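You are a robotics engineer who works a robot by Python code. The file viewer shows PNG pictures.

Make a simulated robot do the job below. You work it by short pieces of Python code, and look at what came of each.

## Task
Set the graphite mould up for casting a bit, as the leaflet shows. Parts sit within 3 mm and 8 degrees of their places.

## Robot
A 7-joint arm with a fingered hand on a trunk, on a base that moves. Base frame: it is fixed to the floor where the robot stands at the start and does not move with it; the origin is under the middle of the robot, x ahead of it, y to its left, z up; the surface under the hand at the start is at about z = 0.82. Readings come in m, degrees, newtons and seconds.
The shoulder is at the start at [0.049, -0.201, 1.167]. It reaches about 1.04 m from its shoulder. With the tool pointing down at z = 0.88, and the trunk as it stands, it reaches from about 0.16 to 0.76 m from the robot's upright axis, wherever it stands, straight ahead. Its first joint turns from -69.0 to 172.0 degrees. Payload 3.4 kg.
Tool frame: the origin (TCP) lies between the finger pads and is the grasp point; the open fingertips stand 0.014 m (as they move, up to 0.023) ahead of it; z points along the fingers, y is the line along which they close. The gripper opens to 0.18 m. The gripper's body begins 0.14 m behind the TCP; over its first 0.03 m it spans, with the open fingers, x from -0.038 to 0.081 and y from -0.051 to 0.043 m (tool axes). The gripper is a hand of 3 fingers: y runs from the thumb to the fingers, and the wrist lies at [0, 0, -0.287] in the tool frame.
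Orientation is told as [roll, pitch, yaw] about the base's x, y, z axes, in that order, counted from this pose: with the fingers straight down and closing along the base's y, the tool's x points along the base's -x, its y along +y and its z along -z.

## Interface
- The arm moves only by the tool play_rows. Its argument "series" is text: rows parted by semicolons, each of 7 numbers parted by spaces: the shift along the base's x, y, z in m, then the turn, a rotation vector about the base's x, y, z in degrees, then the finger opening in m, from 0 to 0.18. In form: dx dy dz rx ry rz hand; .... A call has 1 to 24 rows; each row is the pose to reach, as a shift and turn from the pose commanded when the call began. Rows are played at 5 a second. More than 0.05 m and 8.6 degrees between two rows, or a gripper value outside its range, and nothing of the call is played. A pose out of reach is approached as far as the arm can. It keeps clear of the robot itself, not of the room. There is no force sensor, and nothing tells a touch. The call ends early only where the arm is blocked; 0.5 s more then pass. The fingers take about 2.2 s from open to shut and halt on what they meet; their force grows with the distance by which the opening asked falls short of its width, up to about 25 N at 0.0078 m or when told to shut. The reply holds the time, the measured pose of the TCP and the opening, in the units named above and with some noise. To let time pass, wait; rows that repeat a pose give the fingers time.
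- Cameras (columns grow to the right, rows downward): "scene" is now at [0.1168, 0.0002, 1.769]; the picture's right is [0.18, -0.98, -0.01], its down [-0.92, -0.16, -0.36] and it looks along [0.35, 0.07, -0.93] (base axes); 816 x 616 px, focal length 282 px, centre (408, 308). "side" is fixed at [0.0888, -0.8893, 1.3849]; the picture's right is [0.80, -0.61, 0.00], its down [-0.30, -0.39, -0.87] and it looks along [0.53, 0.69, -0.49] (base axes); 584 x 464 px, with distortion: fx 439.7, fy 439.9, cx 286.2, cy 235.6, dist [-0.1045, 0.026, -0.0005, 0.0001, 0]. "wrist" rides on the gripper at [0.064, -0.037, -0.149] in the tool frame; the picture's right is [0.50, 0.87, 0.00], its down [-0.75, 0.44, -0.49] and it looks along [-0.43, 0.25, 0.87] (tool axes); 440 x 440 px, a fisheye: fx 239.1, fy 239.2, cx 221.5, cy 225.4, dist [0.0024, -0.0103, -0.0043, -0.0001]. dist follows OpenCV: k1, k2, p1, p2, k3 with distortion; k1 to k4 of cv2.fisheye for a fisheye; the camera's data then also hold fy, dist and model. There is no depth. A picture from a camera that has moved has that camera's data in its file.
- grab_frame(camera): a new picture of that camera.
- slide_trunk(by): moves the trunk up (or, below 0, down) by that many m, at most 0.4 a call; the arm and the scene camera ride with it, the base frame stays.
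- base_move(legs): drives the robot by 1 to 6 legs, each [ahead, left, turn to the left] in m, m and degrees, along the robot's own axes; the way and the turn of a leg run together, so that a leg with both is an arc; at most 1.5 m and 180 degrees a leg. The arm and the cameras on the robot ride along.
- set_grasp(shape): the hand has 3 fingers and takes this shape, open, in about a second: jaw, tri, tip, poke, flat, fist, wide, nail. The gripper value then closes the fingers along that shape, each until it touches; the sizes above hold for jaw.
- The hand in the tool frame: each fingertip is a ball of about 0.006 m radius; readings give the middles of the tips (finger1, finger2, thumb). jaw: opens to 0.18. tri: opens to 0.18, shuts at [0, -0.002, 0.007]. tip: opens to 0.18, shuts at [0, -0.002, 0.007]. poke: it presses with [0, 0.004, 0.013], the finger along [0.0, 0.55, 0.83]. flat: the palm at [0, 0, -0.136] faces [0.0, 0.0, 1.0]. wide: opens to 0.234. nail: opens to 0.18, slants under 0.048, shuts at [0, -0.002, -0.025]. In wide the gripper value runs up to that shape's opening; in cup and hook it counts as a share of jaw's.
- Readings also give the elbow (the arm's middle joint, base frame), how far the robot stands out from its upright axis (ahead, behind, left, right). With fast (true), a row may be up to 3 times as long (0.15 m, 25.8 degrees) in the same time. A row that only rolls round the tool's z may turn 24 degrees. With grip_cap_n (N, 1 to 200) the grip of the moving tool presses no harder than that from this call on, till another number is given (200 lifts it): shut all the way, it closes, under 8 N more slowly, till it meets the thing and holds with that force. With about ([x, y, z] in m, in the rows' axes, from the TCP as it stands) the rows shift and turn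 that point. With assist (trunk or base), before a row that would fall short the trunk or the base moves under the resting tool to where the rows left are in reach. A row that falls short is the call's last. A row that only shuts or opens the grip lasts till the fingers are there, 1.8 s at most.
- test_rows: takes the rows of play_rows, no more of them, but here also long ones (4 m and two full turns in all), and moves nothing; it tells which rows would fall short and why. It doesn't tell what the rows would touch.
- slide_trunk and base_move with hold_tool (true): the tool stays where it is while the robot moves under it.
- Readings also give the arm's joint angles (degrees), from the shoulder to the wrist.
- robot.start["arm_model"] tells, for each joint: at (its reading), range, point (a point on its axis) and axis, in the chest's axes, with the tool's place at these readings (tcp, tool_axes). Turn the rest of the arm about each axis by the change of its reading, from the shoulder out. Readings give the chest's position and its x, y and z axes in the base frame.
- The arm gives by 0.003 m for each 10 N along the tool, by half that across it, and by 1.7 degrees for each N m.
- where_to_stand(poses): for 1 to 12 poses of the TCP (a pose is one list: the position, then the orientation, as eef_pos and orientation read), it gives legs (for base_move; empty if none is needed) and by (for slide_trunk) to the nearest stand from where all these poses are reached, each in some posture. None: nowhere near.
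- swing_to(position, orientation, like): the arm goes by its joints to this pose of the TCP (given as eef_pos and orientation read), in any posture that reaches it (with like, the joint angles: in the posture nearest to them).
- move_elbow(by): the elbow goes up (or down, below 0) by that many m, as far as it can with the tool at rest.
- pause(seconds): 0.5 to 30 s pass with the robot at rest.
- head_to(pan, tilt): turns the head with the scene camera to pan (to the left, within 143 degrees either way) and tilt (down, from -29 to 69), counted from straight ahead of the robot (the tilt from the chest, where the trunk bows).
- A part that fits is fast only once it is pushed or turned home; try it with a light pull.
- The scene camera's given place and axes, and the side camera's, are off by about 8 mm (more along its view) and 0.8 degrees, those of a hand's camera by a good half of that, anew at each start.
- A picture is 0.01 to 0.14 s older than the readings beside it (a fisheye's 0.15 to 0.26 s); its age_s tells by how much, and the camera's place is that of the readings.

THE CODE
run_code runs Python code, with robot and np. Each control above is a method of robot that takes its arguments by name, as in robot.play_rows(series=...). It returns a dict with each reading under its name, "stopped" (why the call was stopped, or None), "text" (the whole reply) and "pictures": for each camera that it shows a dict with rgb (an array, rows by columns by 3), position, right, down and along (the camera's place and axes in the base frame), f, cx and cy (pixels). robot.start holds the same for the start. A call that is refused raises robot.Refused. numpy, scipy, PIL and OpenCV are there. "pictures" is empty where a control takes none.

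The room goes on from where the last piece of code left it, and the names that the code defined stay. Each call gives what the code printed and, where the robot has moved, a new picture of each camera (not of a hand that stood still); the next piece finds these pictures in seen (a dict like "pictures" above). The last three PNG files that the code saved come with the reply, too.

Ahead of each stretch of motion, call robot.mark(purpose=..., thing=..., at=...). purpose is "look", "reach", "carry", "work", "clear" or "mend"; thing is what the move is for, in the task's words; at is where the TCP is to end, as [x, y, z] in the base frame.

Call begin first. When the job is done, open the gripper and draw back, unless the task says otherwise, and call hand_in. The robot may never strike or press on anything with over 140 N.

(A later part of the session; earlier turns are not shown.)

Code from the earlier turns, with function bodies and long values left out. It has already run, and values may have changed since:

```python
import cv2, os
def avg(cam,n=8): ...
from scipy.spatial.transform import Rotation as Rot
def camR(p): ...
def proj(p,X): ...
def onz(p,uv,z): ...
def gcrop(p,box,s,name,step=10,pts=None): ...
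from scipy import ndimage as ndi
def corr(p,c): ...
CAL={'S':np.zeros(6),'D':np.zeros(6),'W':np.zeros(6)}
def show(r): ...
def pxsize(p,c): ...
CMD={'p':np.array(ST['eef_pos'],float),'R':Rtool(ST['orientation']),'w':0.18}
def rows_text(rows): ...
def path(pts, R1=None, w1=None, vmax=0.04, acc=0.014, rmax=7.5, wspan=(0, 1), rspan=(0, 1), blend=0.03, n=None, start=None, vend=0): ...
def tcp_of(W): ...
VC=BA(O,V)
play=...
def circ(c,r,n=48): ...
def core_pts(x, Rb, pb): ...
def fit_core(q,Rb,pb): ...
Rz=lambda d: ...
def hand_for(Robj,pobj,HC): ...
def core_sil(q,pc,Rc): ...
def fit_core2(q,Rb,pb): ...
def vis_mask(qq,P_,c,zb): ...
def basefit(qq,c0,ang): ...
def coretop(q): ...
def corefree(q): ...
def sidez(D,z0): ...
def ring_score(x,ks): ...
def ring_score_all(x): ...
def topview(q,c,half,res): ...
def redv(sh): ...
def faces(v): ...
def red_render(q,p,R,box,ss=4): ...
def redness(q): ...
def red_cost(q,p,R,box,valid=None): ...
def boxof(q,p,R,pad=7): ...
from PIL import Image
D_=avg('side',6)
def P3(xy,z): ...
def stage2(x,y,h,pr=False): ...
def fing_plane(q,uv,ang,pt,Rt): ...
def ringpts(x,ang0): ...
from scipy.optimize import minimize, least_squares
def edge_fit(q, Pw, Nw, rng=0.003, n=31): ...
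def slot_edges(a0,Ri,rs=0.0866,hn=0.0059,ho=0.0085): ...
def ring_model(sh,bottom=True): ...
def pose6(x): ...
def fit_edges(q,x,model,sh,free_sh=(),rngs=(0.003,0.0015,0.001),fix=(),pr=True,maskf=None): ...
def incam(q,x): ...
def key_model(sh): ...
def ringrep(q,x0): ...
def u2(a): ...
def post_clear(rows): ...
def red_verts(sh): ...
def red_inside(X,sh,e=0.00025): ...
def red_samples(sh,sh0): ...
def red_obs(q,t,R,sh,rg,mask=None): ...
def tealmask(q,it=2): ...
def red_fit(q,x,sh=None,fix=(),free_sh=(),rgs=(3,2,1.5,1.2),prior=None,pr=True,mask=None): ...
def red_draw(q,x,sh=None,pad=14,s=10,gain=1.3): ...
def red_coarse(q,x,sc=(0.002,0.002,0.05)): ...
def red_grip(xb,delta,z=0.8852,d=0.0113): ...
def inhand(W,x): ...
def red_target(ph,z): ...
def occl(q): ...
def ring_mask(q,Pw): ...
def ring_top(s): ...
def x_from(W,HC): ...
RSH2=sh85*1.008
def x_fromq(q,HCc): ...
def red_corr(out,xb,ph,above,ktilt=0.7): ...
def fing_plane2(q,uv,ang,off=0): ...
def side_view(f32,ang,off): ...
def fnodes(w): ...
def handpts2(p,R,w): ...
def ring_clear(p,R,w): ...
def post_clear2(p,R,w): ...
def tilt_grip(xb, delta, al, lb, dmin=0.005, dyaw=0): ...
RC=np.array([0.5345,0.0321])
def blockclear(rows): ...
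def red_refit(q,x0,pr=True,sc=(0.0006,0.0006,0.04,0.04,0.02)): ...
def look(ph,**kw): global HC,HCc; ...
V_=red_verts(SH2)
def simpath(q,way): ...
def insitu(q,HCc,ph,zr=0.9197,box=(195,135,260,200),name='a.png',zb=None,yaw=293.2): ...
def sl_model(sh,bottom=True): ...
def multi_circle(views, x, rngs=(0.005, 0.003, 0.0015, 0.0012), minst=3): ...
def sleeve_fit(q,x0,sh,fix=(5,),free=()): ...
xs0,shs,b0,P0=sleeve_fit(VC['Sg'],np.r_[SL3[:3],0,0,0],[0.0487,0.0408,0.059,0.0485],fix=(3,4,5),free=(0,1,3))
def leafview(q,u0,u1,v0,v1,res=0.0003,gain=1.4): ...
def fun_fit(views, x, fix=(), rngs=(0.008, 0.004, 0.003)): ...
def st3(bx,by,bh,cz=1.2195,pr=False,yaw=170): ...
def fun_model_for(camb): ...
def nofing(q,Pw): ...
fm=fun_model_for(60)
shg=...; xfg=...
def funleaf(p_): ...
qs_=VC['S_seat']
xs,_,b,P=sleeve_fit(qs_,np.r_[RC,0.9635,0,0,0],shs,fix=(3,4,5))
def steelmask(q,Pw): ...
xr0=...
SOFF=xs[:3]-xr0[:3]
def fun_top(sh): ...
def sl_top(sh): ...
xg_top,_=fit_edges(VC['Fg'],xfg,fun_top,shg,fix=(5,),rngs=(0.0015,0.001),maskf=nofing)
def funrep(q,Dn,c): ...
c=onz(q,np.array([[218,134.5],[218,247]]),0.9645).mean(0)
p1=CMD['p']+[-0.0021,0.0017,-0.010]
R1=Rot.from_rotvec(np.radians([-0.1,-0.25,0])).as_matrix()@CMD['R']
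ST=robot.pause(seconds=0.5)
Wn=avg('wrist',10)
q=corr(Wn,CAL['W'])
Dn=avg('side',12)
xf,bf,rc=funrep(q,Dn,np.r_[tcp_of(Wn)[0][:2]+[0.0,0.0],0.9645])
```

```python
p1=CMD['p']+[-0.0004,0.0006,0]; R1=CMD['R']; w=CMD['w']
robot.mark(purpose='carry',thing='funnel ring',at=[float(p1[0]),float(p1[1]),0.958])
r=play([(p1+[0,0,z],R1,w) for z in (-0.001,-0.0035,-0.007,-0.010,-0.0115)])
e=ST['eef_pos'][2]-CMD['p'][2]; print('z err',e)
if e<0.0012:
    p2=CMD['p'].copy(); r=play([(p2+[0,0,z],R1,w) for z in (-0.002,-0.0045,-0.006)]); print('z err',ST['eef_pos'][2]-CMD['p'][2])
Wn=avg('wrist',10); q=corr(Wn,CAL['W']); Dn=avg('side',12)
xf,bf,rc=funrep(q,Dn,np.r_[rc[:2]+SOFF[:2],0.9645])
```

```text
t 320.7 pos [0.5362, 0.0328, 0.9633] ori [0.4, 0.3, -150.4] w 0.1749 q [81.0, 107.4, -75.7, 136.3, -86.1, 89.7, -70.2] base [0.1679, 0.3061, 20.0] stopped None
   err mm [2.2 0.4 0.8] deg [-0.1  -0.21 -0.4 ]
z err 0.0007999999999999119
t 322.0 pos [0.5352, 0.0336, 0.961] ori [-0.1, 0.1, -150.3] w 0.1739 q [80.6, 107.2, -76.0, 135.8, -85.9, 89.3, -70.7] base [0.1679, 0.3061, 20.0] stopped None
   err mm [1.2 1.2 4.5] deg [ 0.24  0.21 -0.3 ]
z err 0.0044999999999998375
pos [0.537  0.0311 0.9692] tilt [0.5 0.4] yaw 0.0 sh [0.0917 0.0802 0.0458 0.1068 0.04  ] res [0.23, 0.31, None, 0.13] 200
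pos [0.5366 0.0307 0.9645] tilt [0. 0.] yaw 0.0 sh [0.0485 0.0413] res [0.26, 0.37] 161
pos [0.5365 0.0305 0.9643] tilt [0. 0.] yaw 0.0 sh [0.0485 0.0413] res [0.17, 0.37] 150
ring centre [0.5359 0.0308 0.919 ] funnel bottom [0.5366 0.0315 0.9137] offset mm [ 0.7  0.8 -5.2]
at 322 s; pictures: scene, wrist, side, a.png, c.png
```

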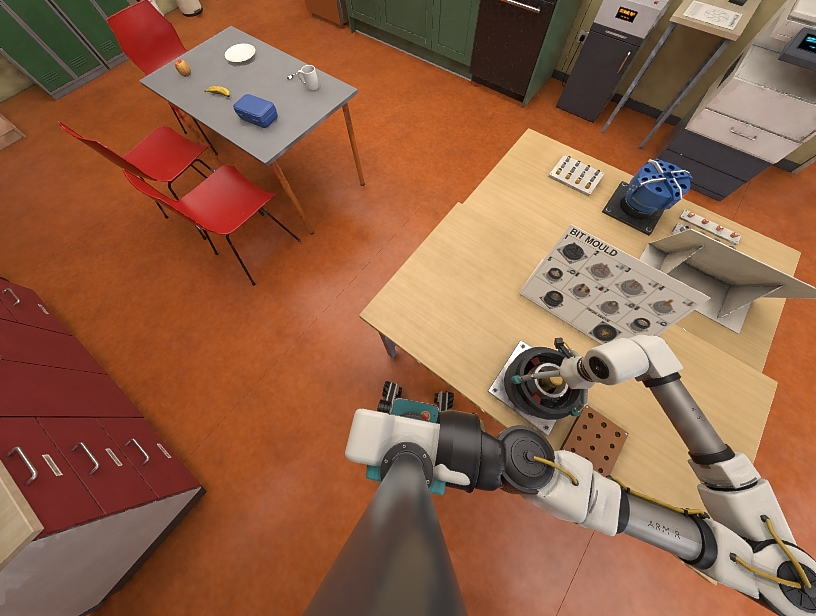

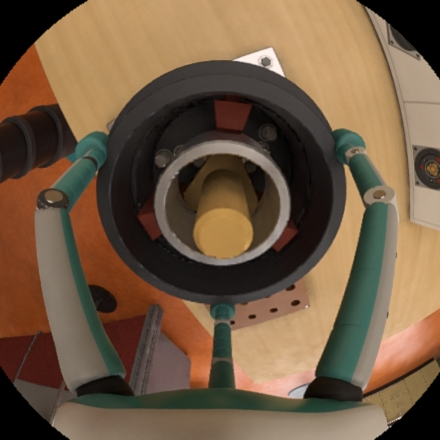

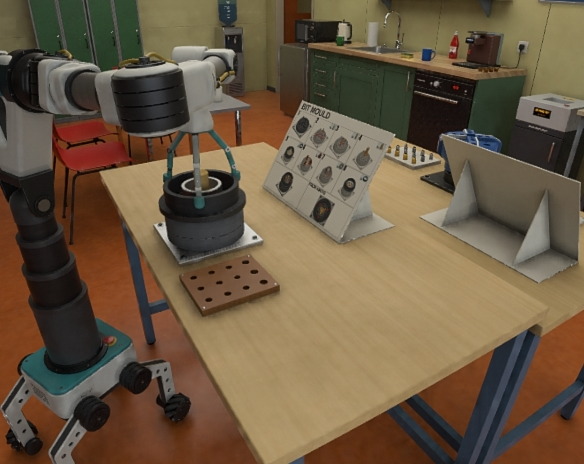

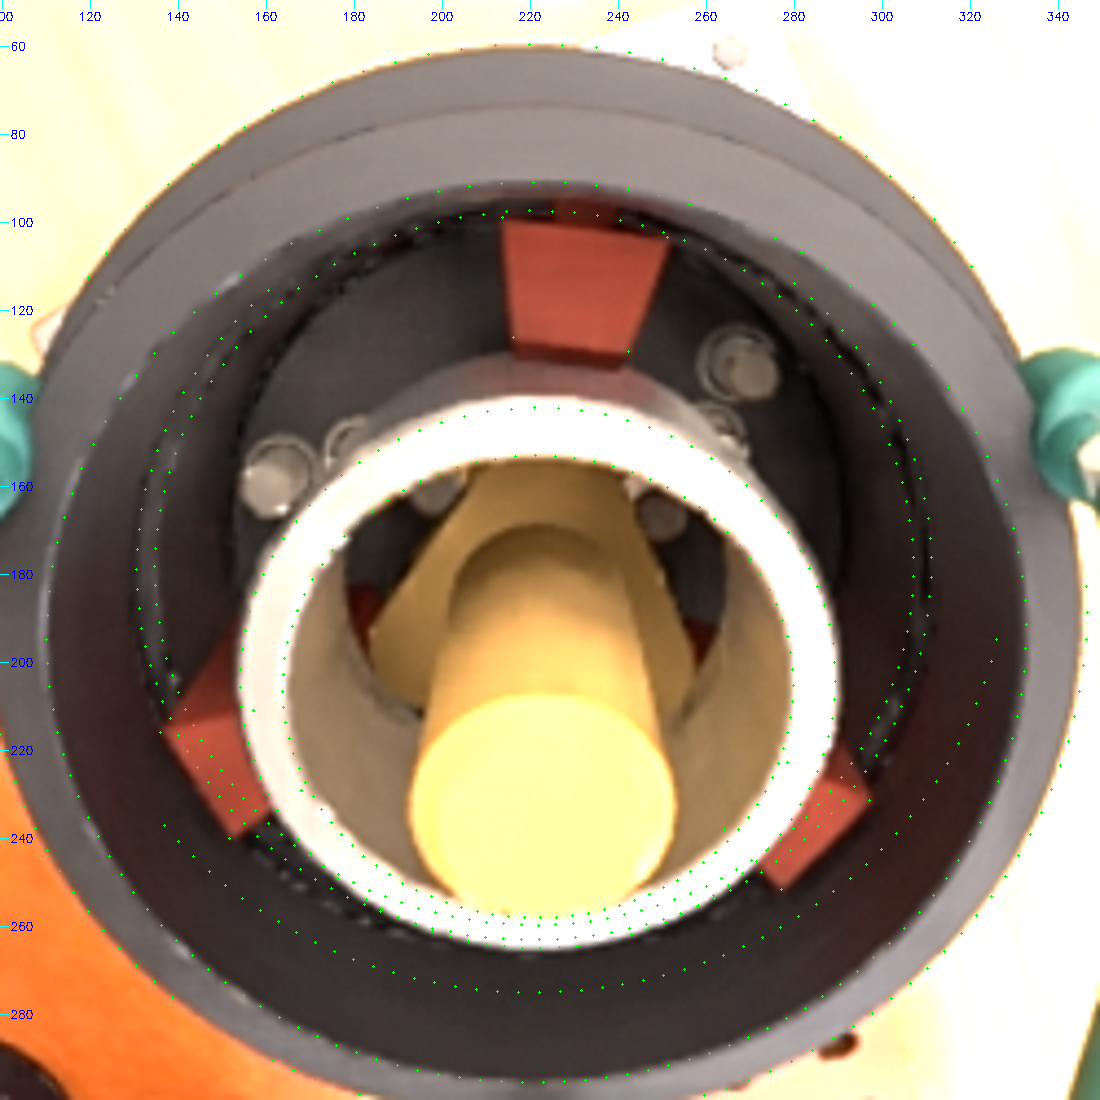

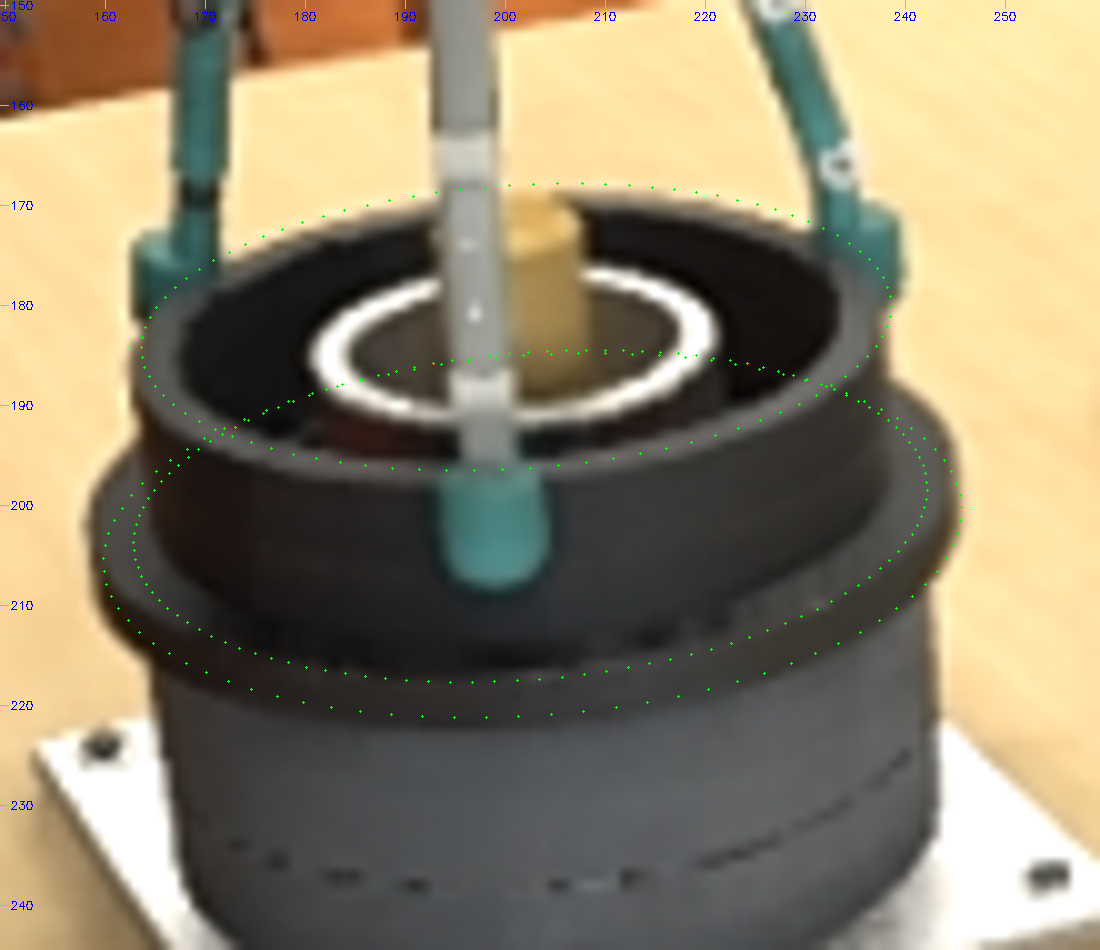

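```python
Wn=avg('wrist',24); q=corr(Wn,CAL['W'])
def enh(f,top=75,g=0.9): return np.clip((np.clip(f,0,None)/top)**g*255,0,255).astype(np.uint8)
gcrop(enh(q['f32']),(115,80,330,285),5.2,'a.png',step=20)
def unwrap(q,c,z,r0=0.070,r1=0.092):
    a=np.radians(np.arange(60,420,0.3)); r_=np.arange(r1,r0,-0.0001); X=np.stack([c[0]+r_[:,None]*np.cos(a),c[1]+r_[:,None]*np.sin(a),np.full((len(r_),len(a)),z)],-1)
    uv=proj(q,X.reshape(-1,3)).astype(np.float32); im=cv2.remap(q['f32'],uv[:,0].reshape(len(r_),-1),uv[:,1].reshape(len(r_),-1),cv2.INTER_CUBIC); return im
im=enh(unwrap(q,rc,rc[2])).copy(); im2=enh(unwrap(VC['Fg'],xfg,xfg[2]-0.0502),110).copy()
for I in (im,im2):
    for v in (0.074,0.078,0.082,0.086): y=int(round((0.092-v)/0.0001)); cv2.line(I,(0,y),(25,y),(0,255,0),1); cv2.line(I,(590,y),(610,y),(0,255,0),1); cv2.putText(I,'%d'%round(v*1000),(28,y+4),0,.45,(0,255,0),1)
Image.fromarray(np.vstack([im,im2])).save('b.png')
Dn=avg('side',20); Image.fromarray(np.hstack([gcrop(enh(Dn['f32'],130),(150,160,255,245),8,None),gcrop(enh(D_['f32'],130),(209,125,279,182),680/57,None)[:680]])).save('c.png')
```

```text
at 322 s; pictures: a.png, b.png, c.png
```

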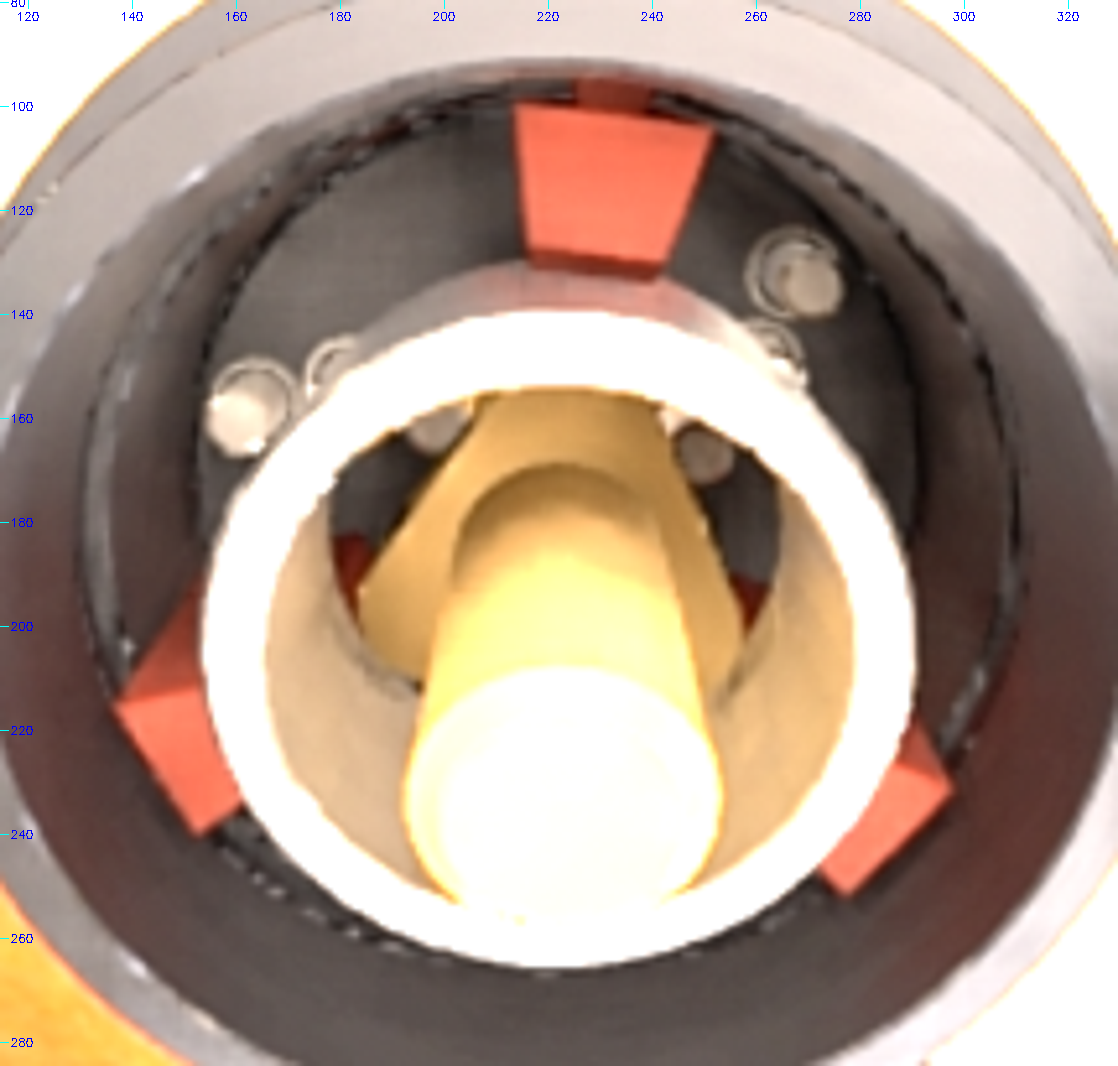

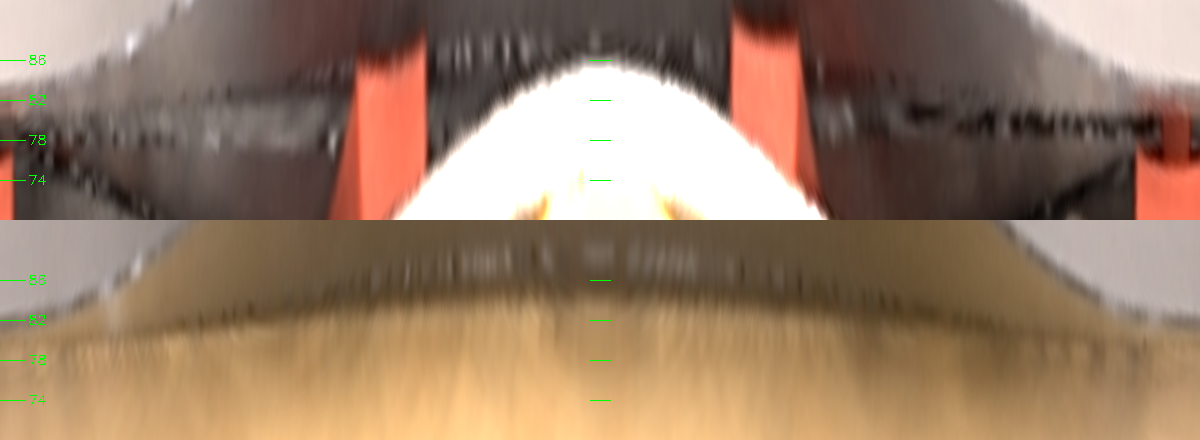

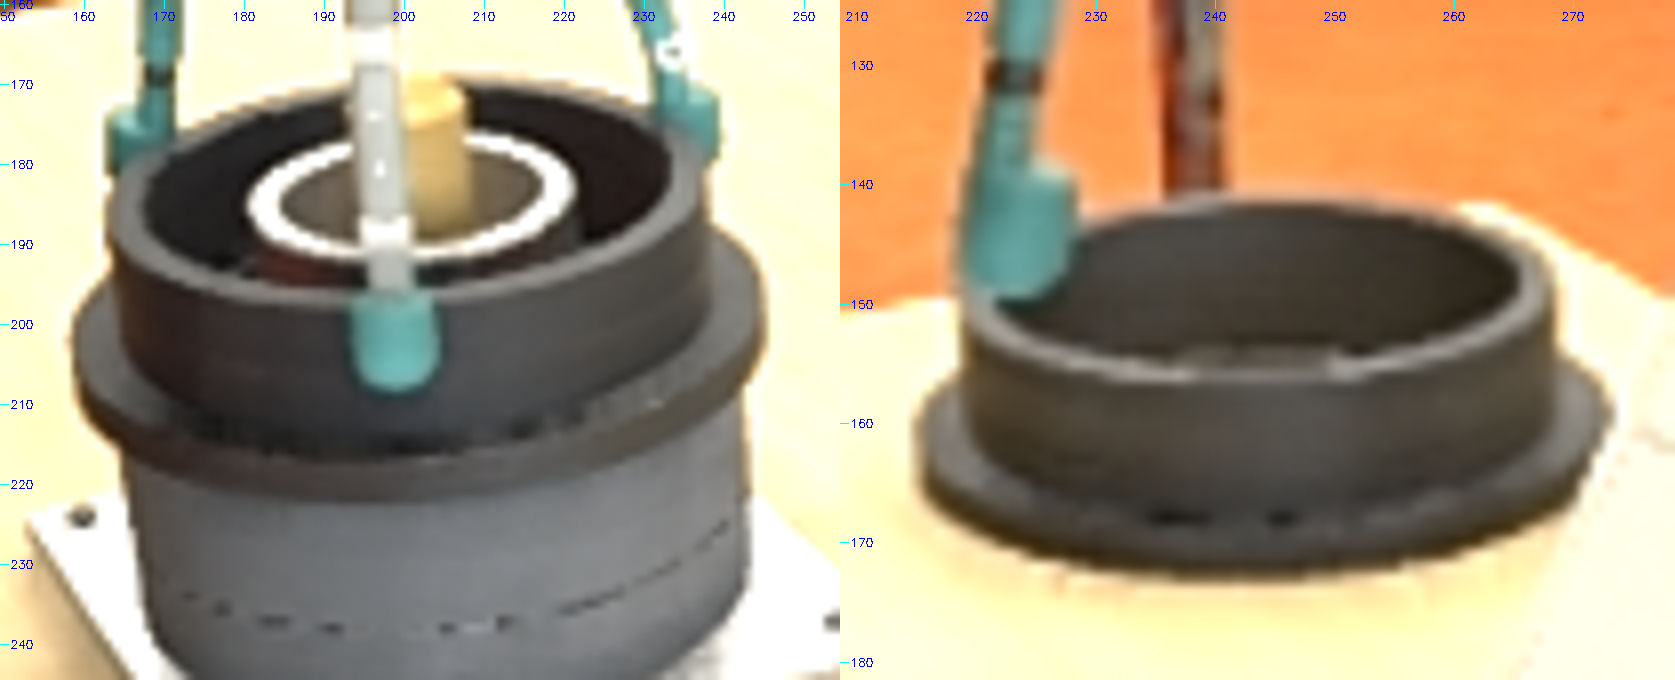

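```python
p0=CMD['p']+[0.0005,0.0005,0.004]; R0=CMD['R']
rel_rows=[(CMD['p']+[0.0003,0.0003,0.003],R0,0.18),(p0,R0,0.215)]
rows=path([P3(p0,1.04),np.array([0.56,0.16,1.07])],None,0.215,blend=0.04,vmax=0.034,acc=0.012,start=rel_rows[-1])
print(len(rows),min(post_clear2(p_,R_,0.1) for p_,R_,w_ in rows),[(round(float(np.linalg.norm(p_[:2]-RC)),3),round(float(p_[2]),3)) for p_,R_,w_ in rows])
t_=robot.test_rows(series=rows_text(rel_rows+rows))['text']; assert 'every row' in t_, t_
robot.mark(purpose='clear',thing='funnel ring',at=[0.56,0.16,1.07])
r=play(rel_rows)
Wn=avg('wrist',16); q=corr(Wn,CAL['W']); VC['F_rel']=q; Dn=avg('side',16); Drel=Dn
t0=np.r_[rc[:2],0.969]; xf,_=fit_edges(q,np.r_[t0,0,0,0],fun_top,shg,fix=(5,),rngs=(0.003,0.0015,0.001),maskf=nofing)
x_s,_=fit_edges(q,np.r_[rc[:2]+SOFF[:2],0.9645,0,0,0],sl_top,shs[:2],fix=(2,3,4,5),rngs=(0.003,0.002)); x_s,_=fit_edges(q,x_s,sl_top,shs[:2],fix=(3,4,5),rngs=(0.0015,0.001))
rc2=x_s[:3]-SOFF; print('funnel top - ring top',((xf[:3]-rc2)*1000).round(1))
Image.fromarray(enh(unwrap(q,rc2,rc2[2]))).save('b.png')
gcrop(enh(Dn['f32'],130),(150,160,255,245),9,'c.png')
```

```text
10 0.031074217282388662 [(0.001, 0.966), (0.001, 0.982), (0.001, 1.009), (0.014, 1.036), (0.042, 1.049), (0.071, 1.056), (0.097, 1.062), (0.116, 1.067), (0.127, 1.069), (0.13, 1.07)]
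t 323.8 pos [0.5347, 0.0325, 0.9616] ori [0.5, 0.3, -150.4] w 0.2139 q [80.6, 107.1, -75.7, 136.3, -86.3, 89.4, -70.0] base [0.1679, 0.3061, 20.0] stopped None
   err mm [ 0.2 -0.4  1.1] deg [-0.18 -0.26 -0.4 ]
pos [0.5362 0.0319 0.9695] tilt [0.43 0.52] yaw 0.0 sh [0.0917 0.0802 0.0458 0.1068 0.04  ] res [0.23, 0.28, None, 0.13] 208
pos [0.5358 0.0315 0.9645] tilt [0. 0.] yaw 0.0 sh [0.0485 0.0413] res [0.18, 0.39] 175
pos [0.5357 0.0314 0.9646] tilt [0. 0.] yaw 0.0 sh [0.0485 0.0413] res [0.14, 0.33] 168
funnel top - ring top [ 1.1  0.3 50.3]
at 324 s; pictures: scene, wrist, side, b.png, c.png
```

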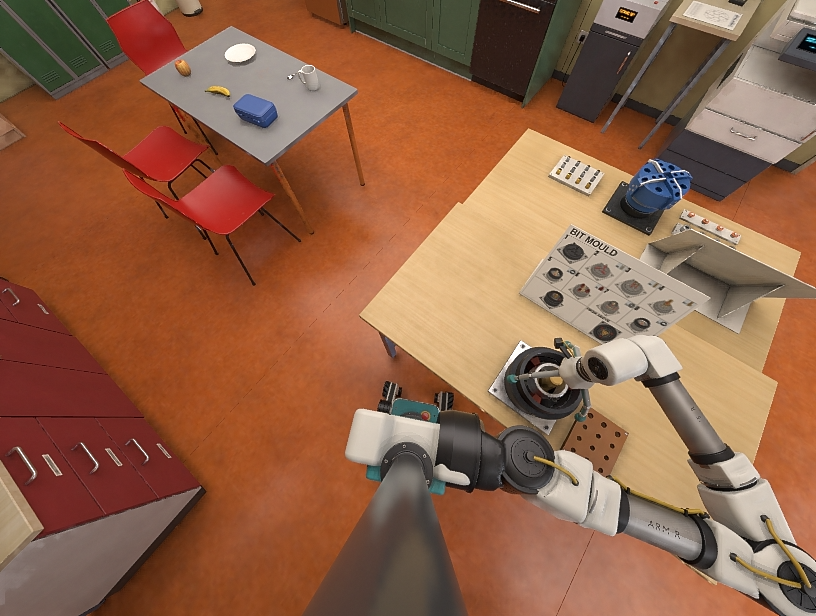

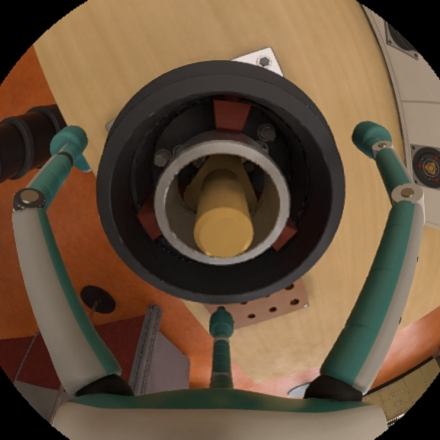

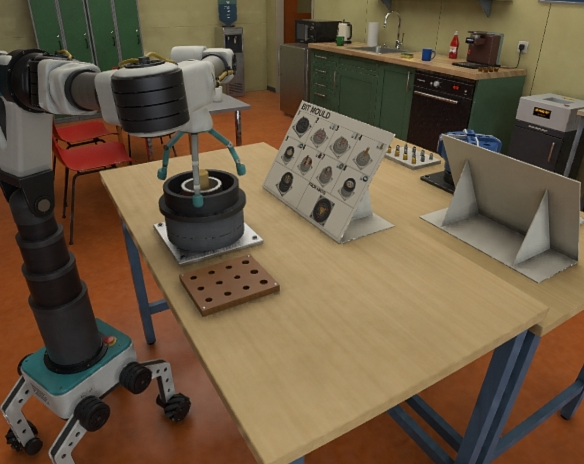

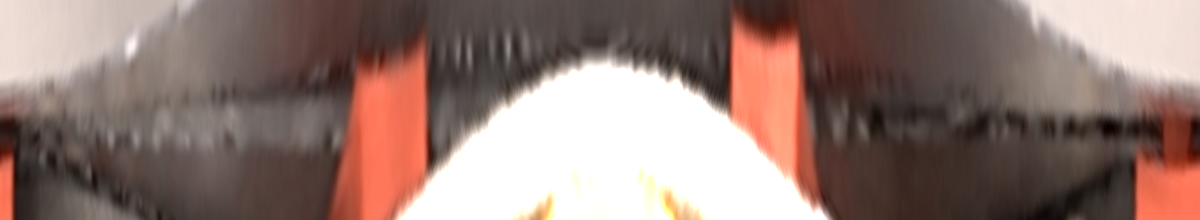

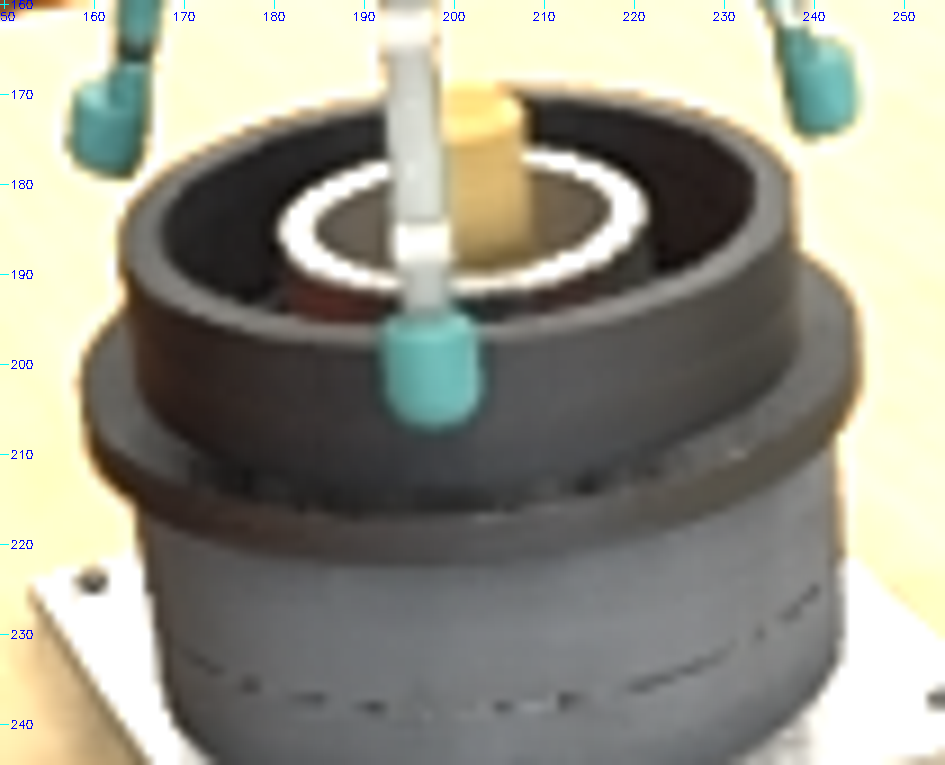

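```python
robot.mark(purpose='clear',thing='funnel ring',at=[0.56,0.16,1.07])
r=play(rows); ST=robot.pause(seconds=0.5); show(ST)
Wn=avg('wrist',24); q=corr(Wn,CAL['W']); VC['End']=q
uv=proj(q,[RC[0],RC[1],0.93])[0].round().astype(int); print(uv)
gcrop(enh(q['f32'],110),(uv[0]-90,uv[1]-90,uv[0]+90,uv[1]+90),6,'a.png',step=20)
Dn=avg('side',20); gcrop(enh(Dn['f32'],140),(145,160,265,265),9,'c.png')
Sn=avg('scene',20); uv=proj(corr(Sn,CAL['S']),[RC[0],RC[1],0.93])[0].round().astype(int); gcrop(enh(Sn['f32'],150),(uv[0]-55,uv[1]-55,uv[0]+55,uv[1]+55),9,'b.png')
```

```text
t 326.2 pos [0.56, 0.1601, 1.0699] ori [0.5, 0.2, -150.4] w 0.2143 q [88.5, 74.1, -61.5, 129.9, -75.3, 109.7, -41.7] base [0.1679, 0.3061, 20.0] stopped None
   err mm [ 0.   0.1 -0.1] deg [-0.23 -0.17 -0.4 ]
t 326.7 pos [0.5605, 0.1603, 1.0694] ori [0.5, 0.3, -150.4] w 0.2143 q [88.4, 74.1, -61.5, 129.8, -75.4, 109.6, -41.8] base [0.1679, 0.3061, 20.0] stopped None
[247 243]
at 327 s; pictures: scene, wrist, side, a.png, c.png, b.png
```

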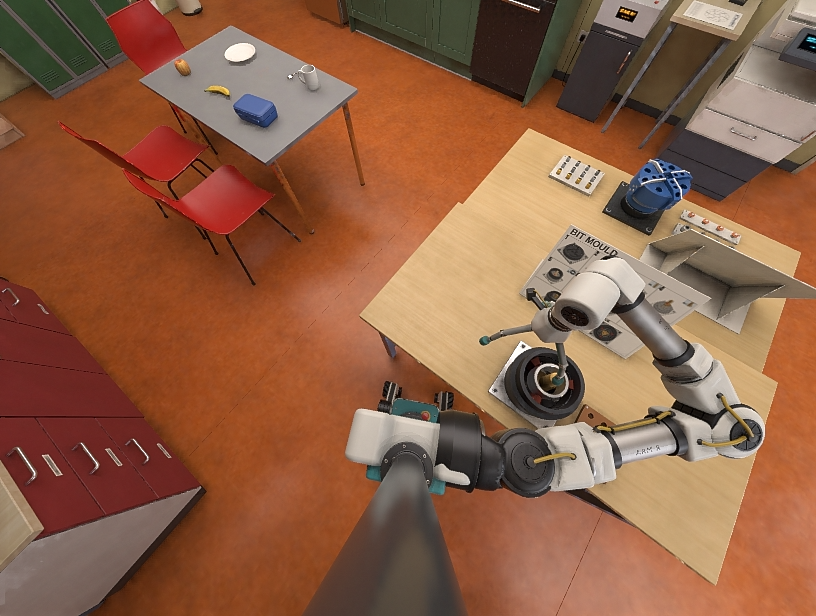

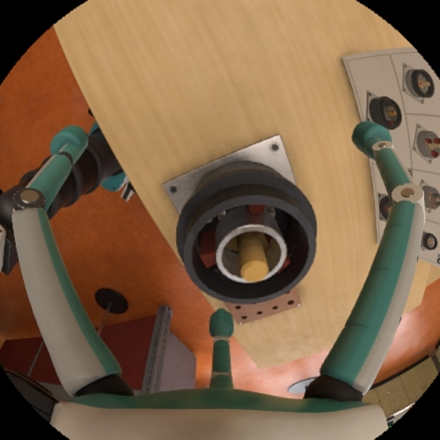

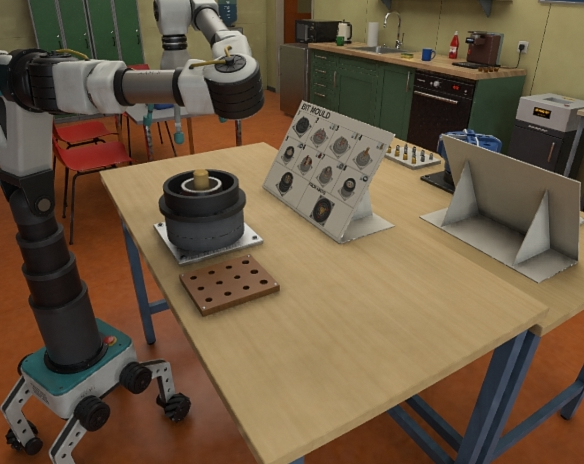

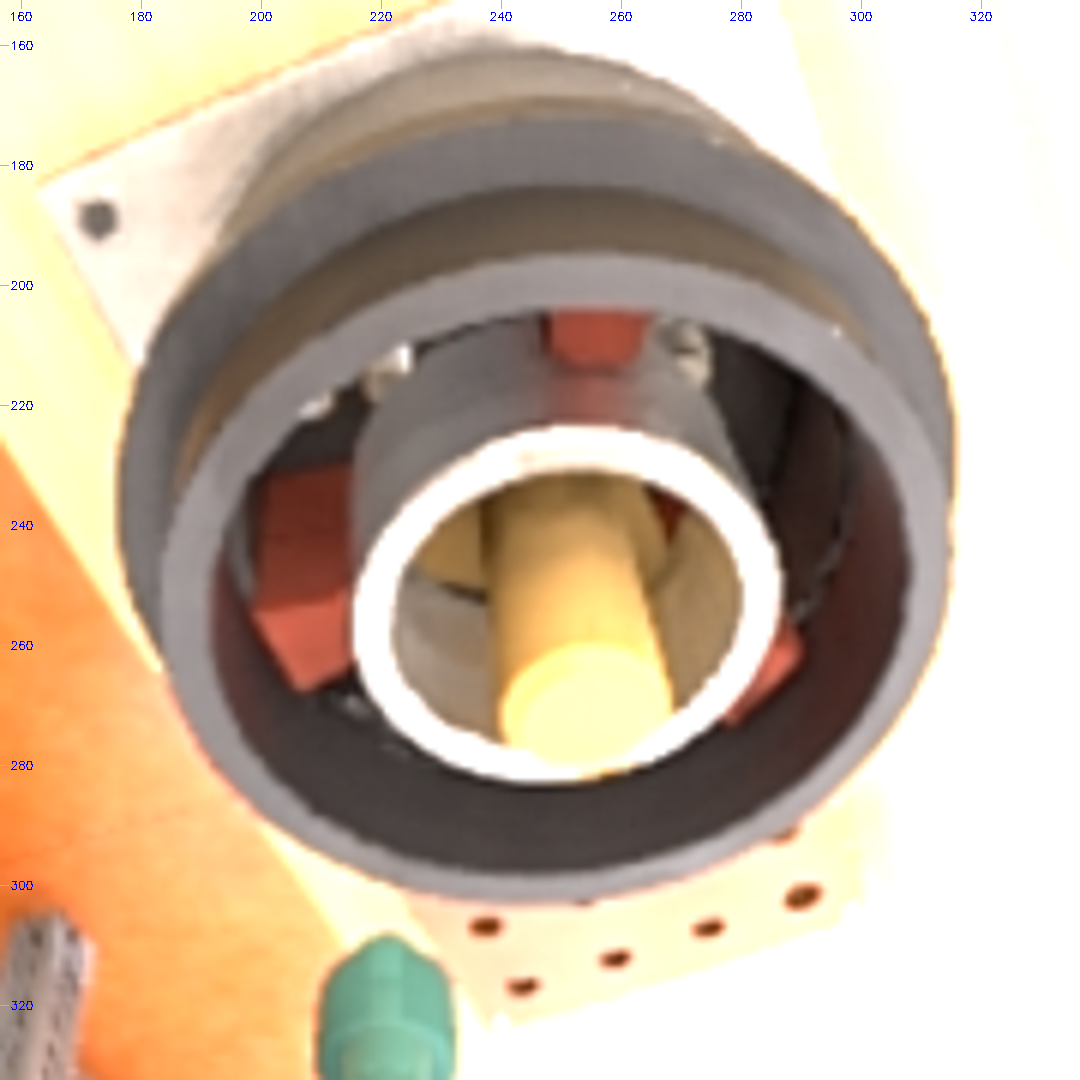

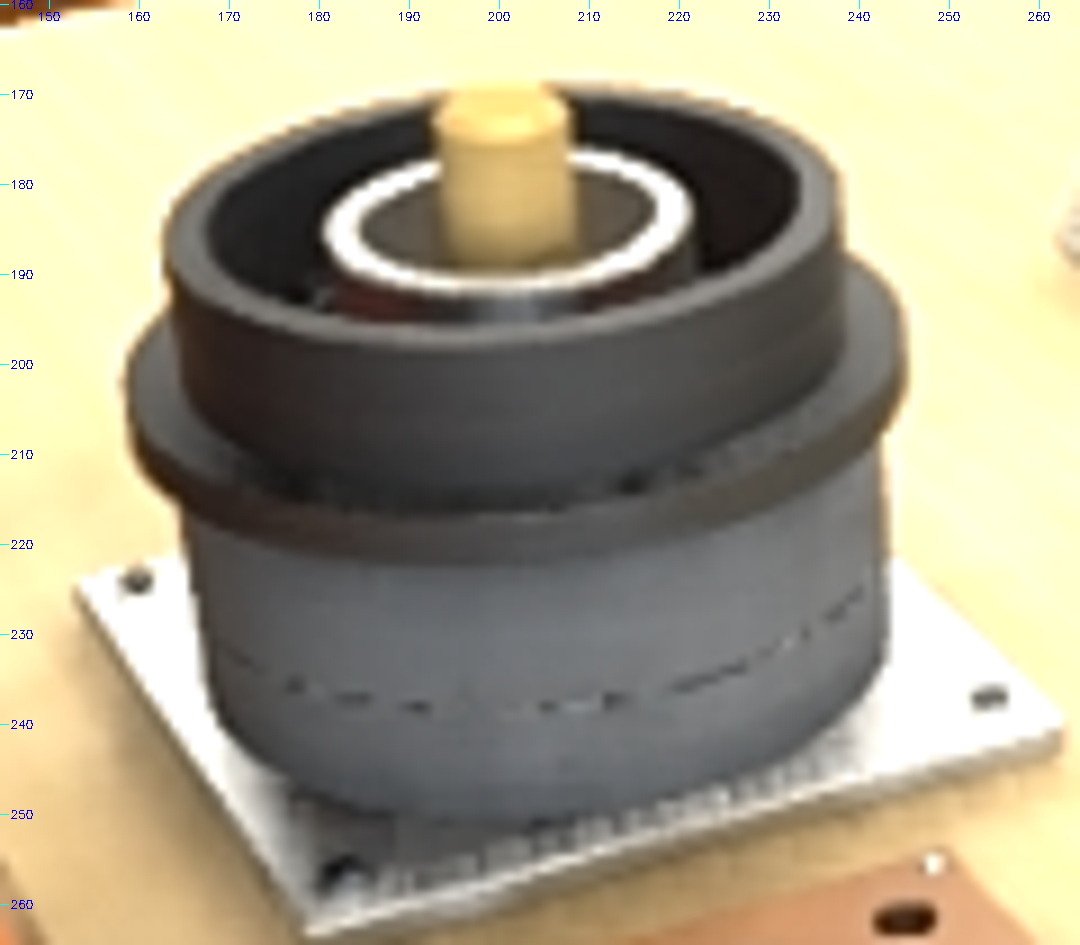

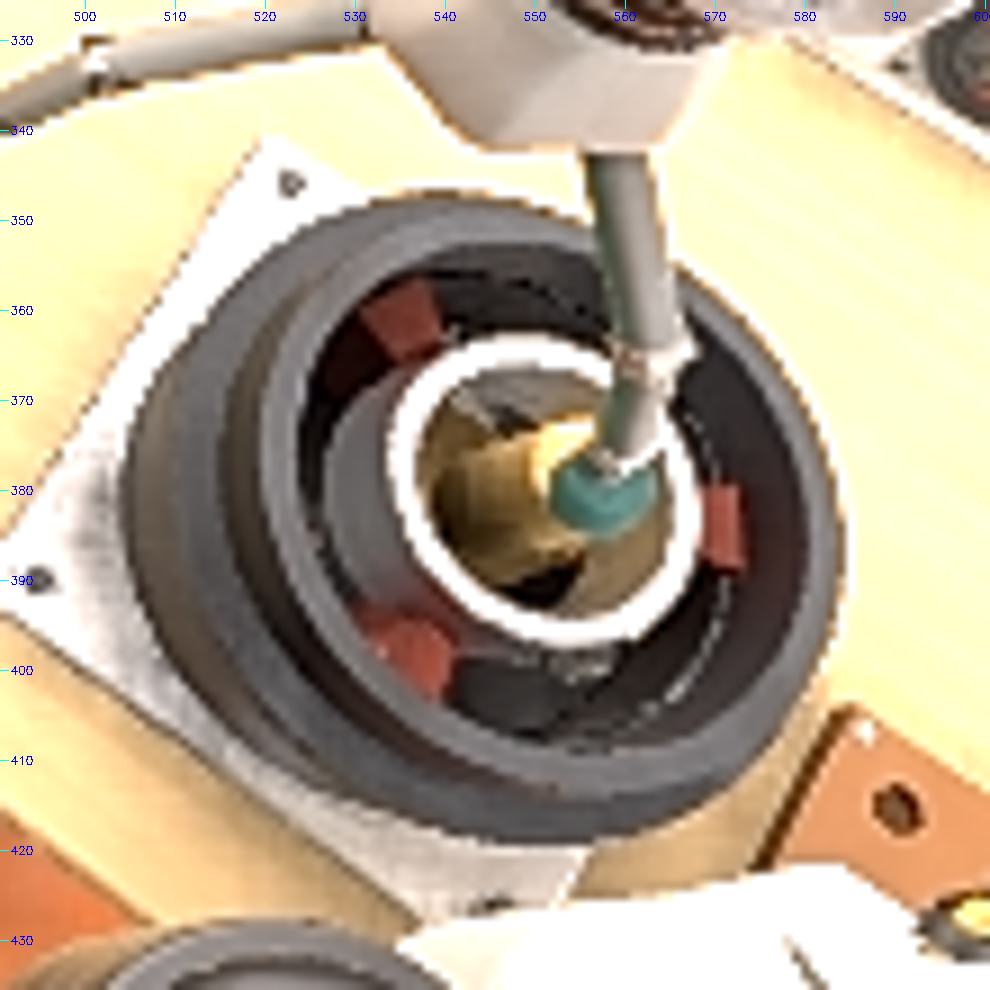

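```python
def fit_circles(q,c,radii,free=(0,1,2),rg=(0.002,0.0015),sel=None,mask=None,minst=1.0):
    # concentric level circles; returns centre and radii
    x=np.r_[c,radii].astype(float); fx=list(free); px=pxsize(q,x[:3])
    for r_ in rg:
        obs=[]
        for j in range(len(radii)):
            Pw,Nw=circ(x[:3],x[3+j],120); ok=np.ones(120,bool) if mask is None else mask(q,Pw)
            off,st,uv=edge_fit(q,Pw[ok],Nw[ok],r_*max(1,px/0.0011)); g=(st*px*1000>4*minst)&(np.abs(off)<0.9*r_*max(1,px/0.0011)); a=proj(q,Pw[ok]); tn=proj(q,Pw[ok]+np.cross([0,0,1],Nw[ok])*1e-4)-a; tn/=np.linalg.norm(tn,axis=1)[:,None]
            obs.append((Nw[ok][g],uv[g],np.c_[tn[:,1],-tn[:,0]][g]))
        def res(z):
            y=x.copy(); y[fx]=z; return np.concatenate([((proj(q,y[:3]+N*y[3+j])-uv)*nn).sum(1) for j,(N,uv,nn) in enumerate(obs)])
        s_=least_squares(res,x[fx],loss='soft_l1',f_scale=0.25,x_scale=1e-3); x[fx]=s_.x
    return x,np.median(np.abs(s_.fun)),len(s_.fun)
def nogold(q,Pw):
    a=q['f32']; gold=ndi.binary_dilation(((a[:,:,0]-a[:,:,2])/(a[:,:,0]+8)>0.56)|tealmask(q,0 or 1),iterations=1); uv=np.round(proj(q,Pw)).astype(int); return ~gold[uv[:,1],uv[:,0]]
Dq=dict(VC['D0'],f32=Dn['f32']); D0q=dict(VC['D0'],f32=D_['f32'])
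s_side=fit_circles(Dq,np.r_[RC,0.9635],[0.0485,0.0413],free=(0,2,3,4),mask=nogold); print('side sleeve',s_side)
f_side=fit_circles(Dq,np.r_[RC,0.9675],[0.0917,0.0802],free=(0,2,3,4),mask=nogold); print('side funnel',f_side)
# wrist views, registered on the sleeve rim
for k in ('F_rel','End'):
    q=VC[k]; s_=fit_circles(q,np.r_[0.5358,0.0315,0.9645],[0.0485,0.0413],free=(0,1),rg=(0.003,0.002),mask=nogold); s_=fit_circles(q,s_[0][:3],[0.0485,0.0413],free=(0,1,2),rg=(0.0015,0.001),mask=nogold)
    for zf in (0.002,0.0035,0.005):
        f_=fit_circles(q,s_[0][:3]+[0,0,zf],[0.0917,0.0802],free=(0,1,3,4),rg=(0.003,0.002,0.0012),mask=nogold); print(k,s_[0].round(4),zf,((f_[0][:2]-s_[0][:2])*1000).round(1),f_[0][3:].round(4),round(f_[1],2),f_[2])
def side_overlay(q,circs,box,s):
    return gcrop(enh(q['f32'],140),box,s,None,pts=proj(q,np.vstack([circ(c,r_,120)[0] for c,r_ in circs])))
c=f_side[0]
Image.fromarray(side_overlay(Dq,[(c[:3],c[3]),(c[:3],c[4]),(c[:3]-[0,0,0.0545],0.1085),(c[:3]-[0,0,0.04],0.1085),([RC[0],RC[1],0.8655],0.0992)],(150,160,255,250),11)).save('c.png')
```

```text
side sleeve (array([0.5337, 0.0321, 0.9639, 0.0497, 0.0411]), np.float64(0.14647941764705757), 218)
side funnel (array([0.533 , 0.0321, 0.9679, 0.0929, 0.0812]), np.float64(0.10714600257673043), 226)
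F_rel [0.5357 0.0314 0.9645 0.0485 0.0413] 0.002 [-0.7 -0.8] [0.093 0.082] 0.37 214
F_rel [0.5357 0.0314 0.9645 0.0485 0.0413] 0.0035 [-0.4 -0.2] [0.0921 0.0811] 0.37 220
F_rel [0.5357 0.0314 0.9645 0.0485 0.0413] 0.005 [0.  0.5] [0.0911 0.0803] 0.37 215
End [0.5368 0.0323 0.9652 0.0485 0.0413] 0.002 [-0.9 -1. ] [0.0925 0.081 ] 0.2 233
End [0.5368 0.0323 0.9652 0.0485 0.0413] 0.0035 [-0.6  0.1] [0.092  0.0805] 0.2 233
End [0.5368 0.0323 0.9652 0.0485 0.0413] 0.005 [-0.2  1.2] [0.0914 0.0801] 0.2 233
at 327 s; pictures: c.png
```

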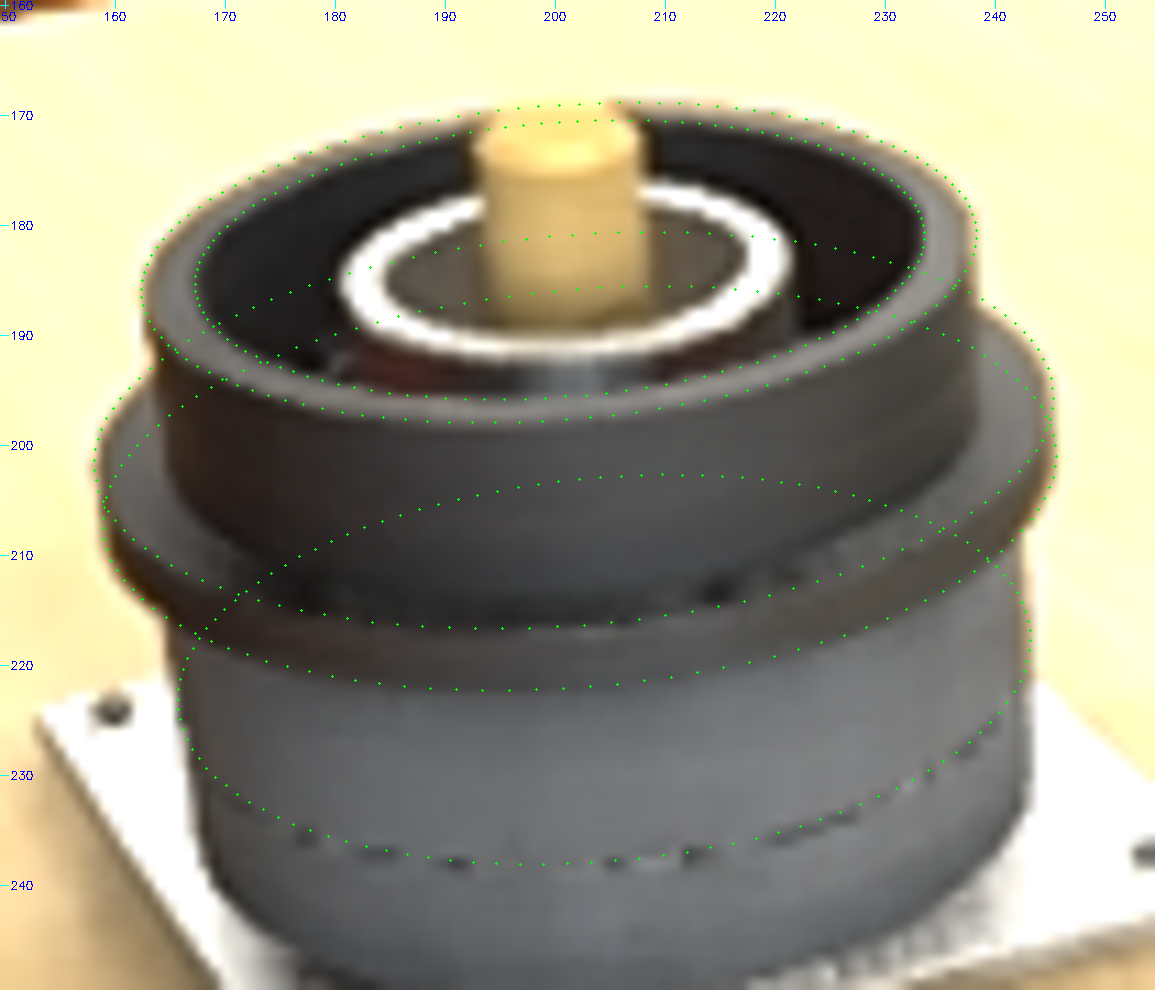

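Request:
hand_in()

```text
Handed in.
```

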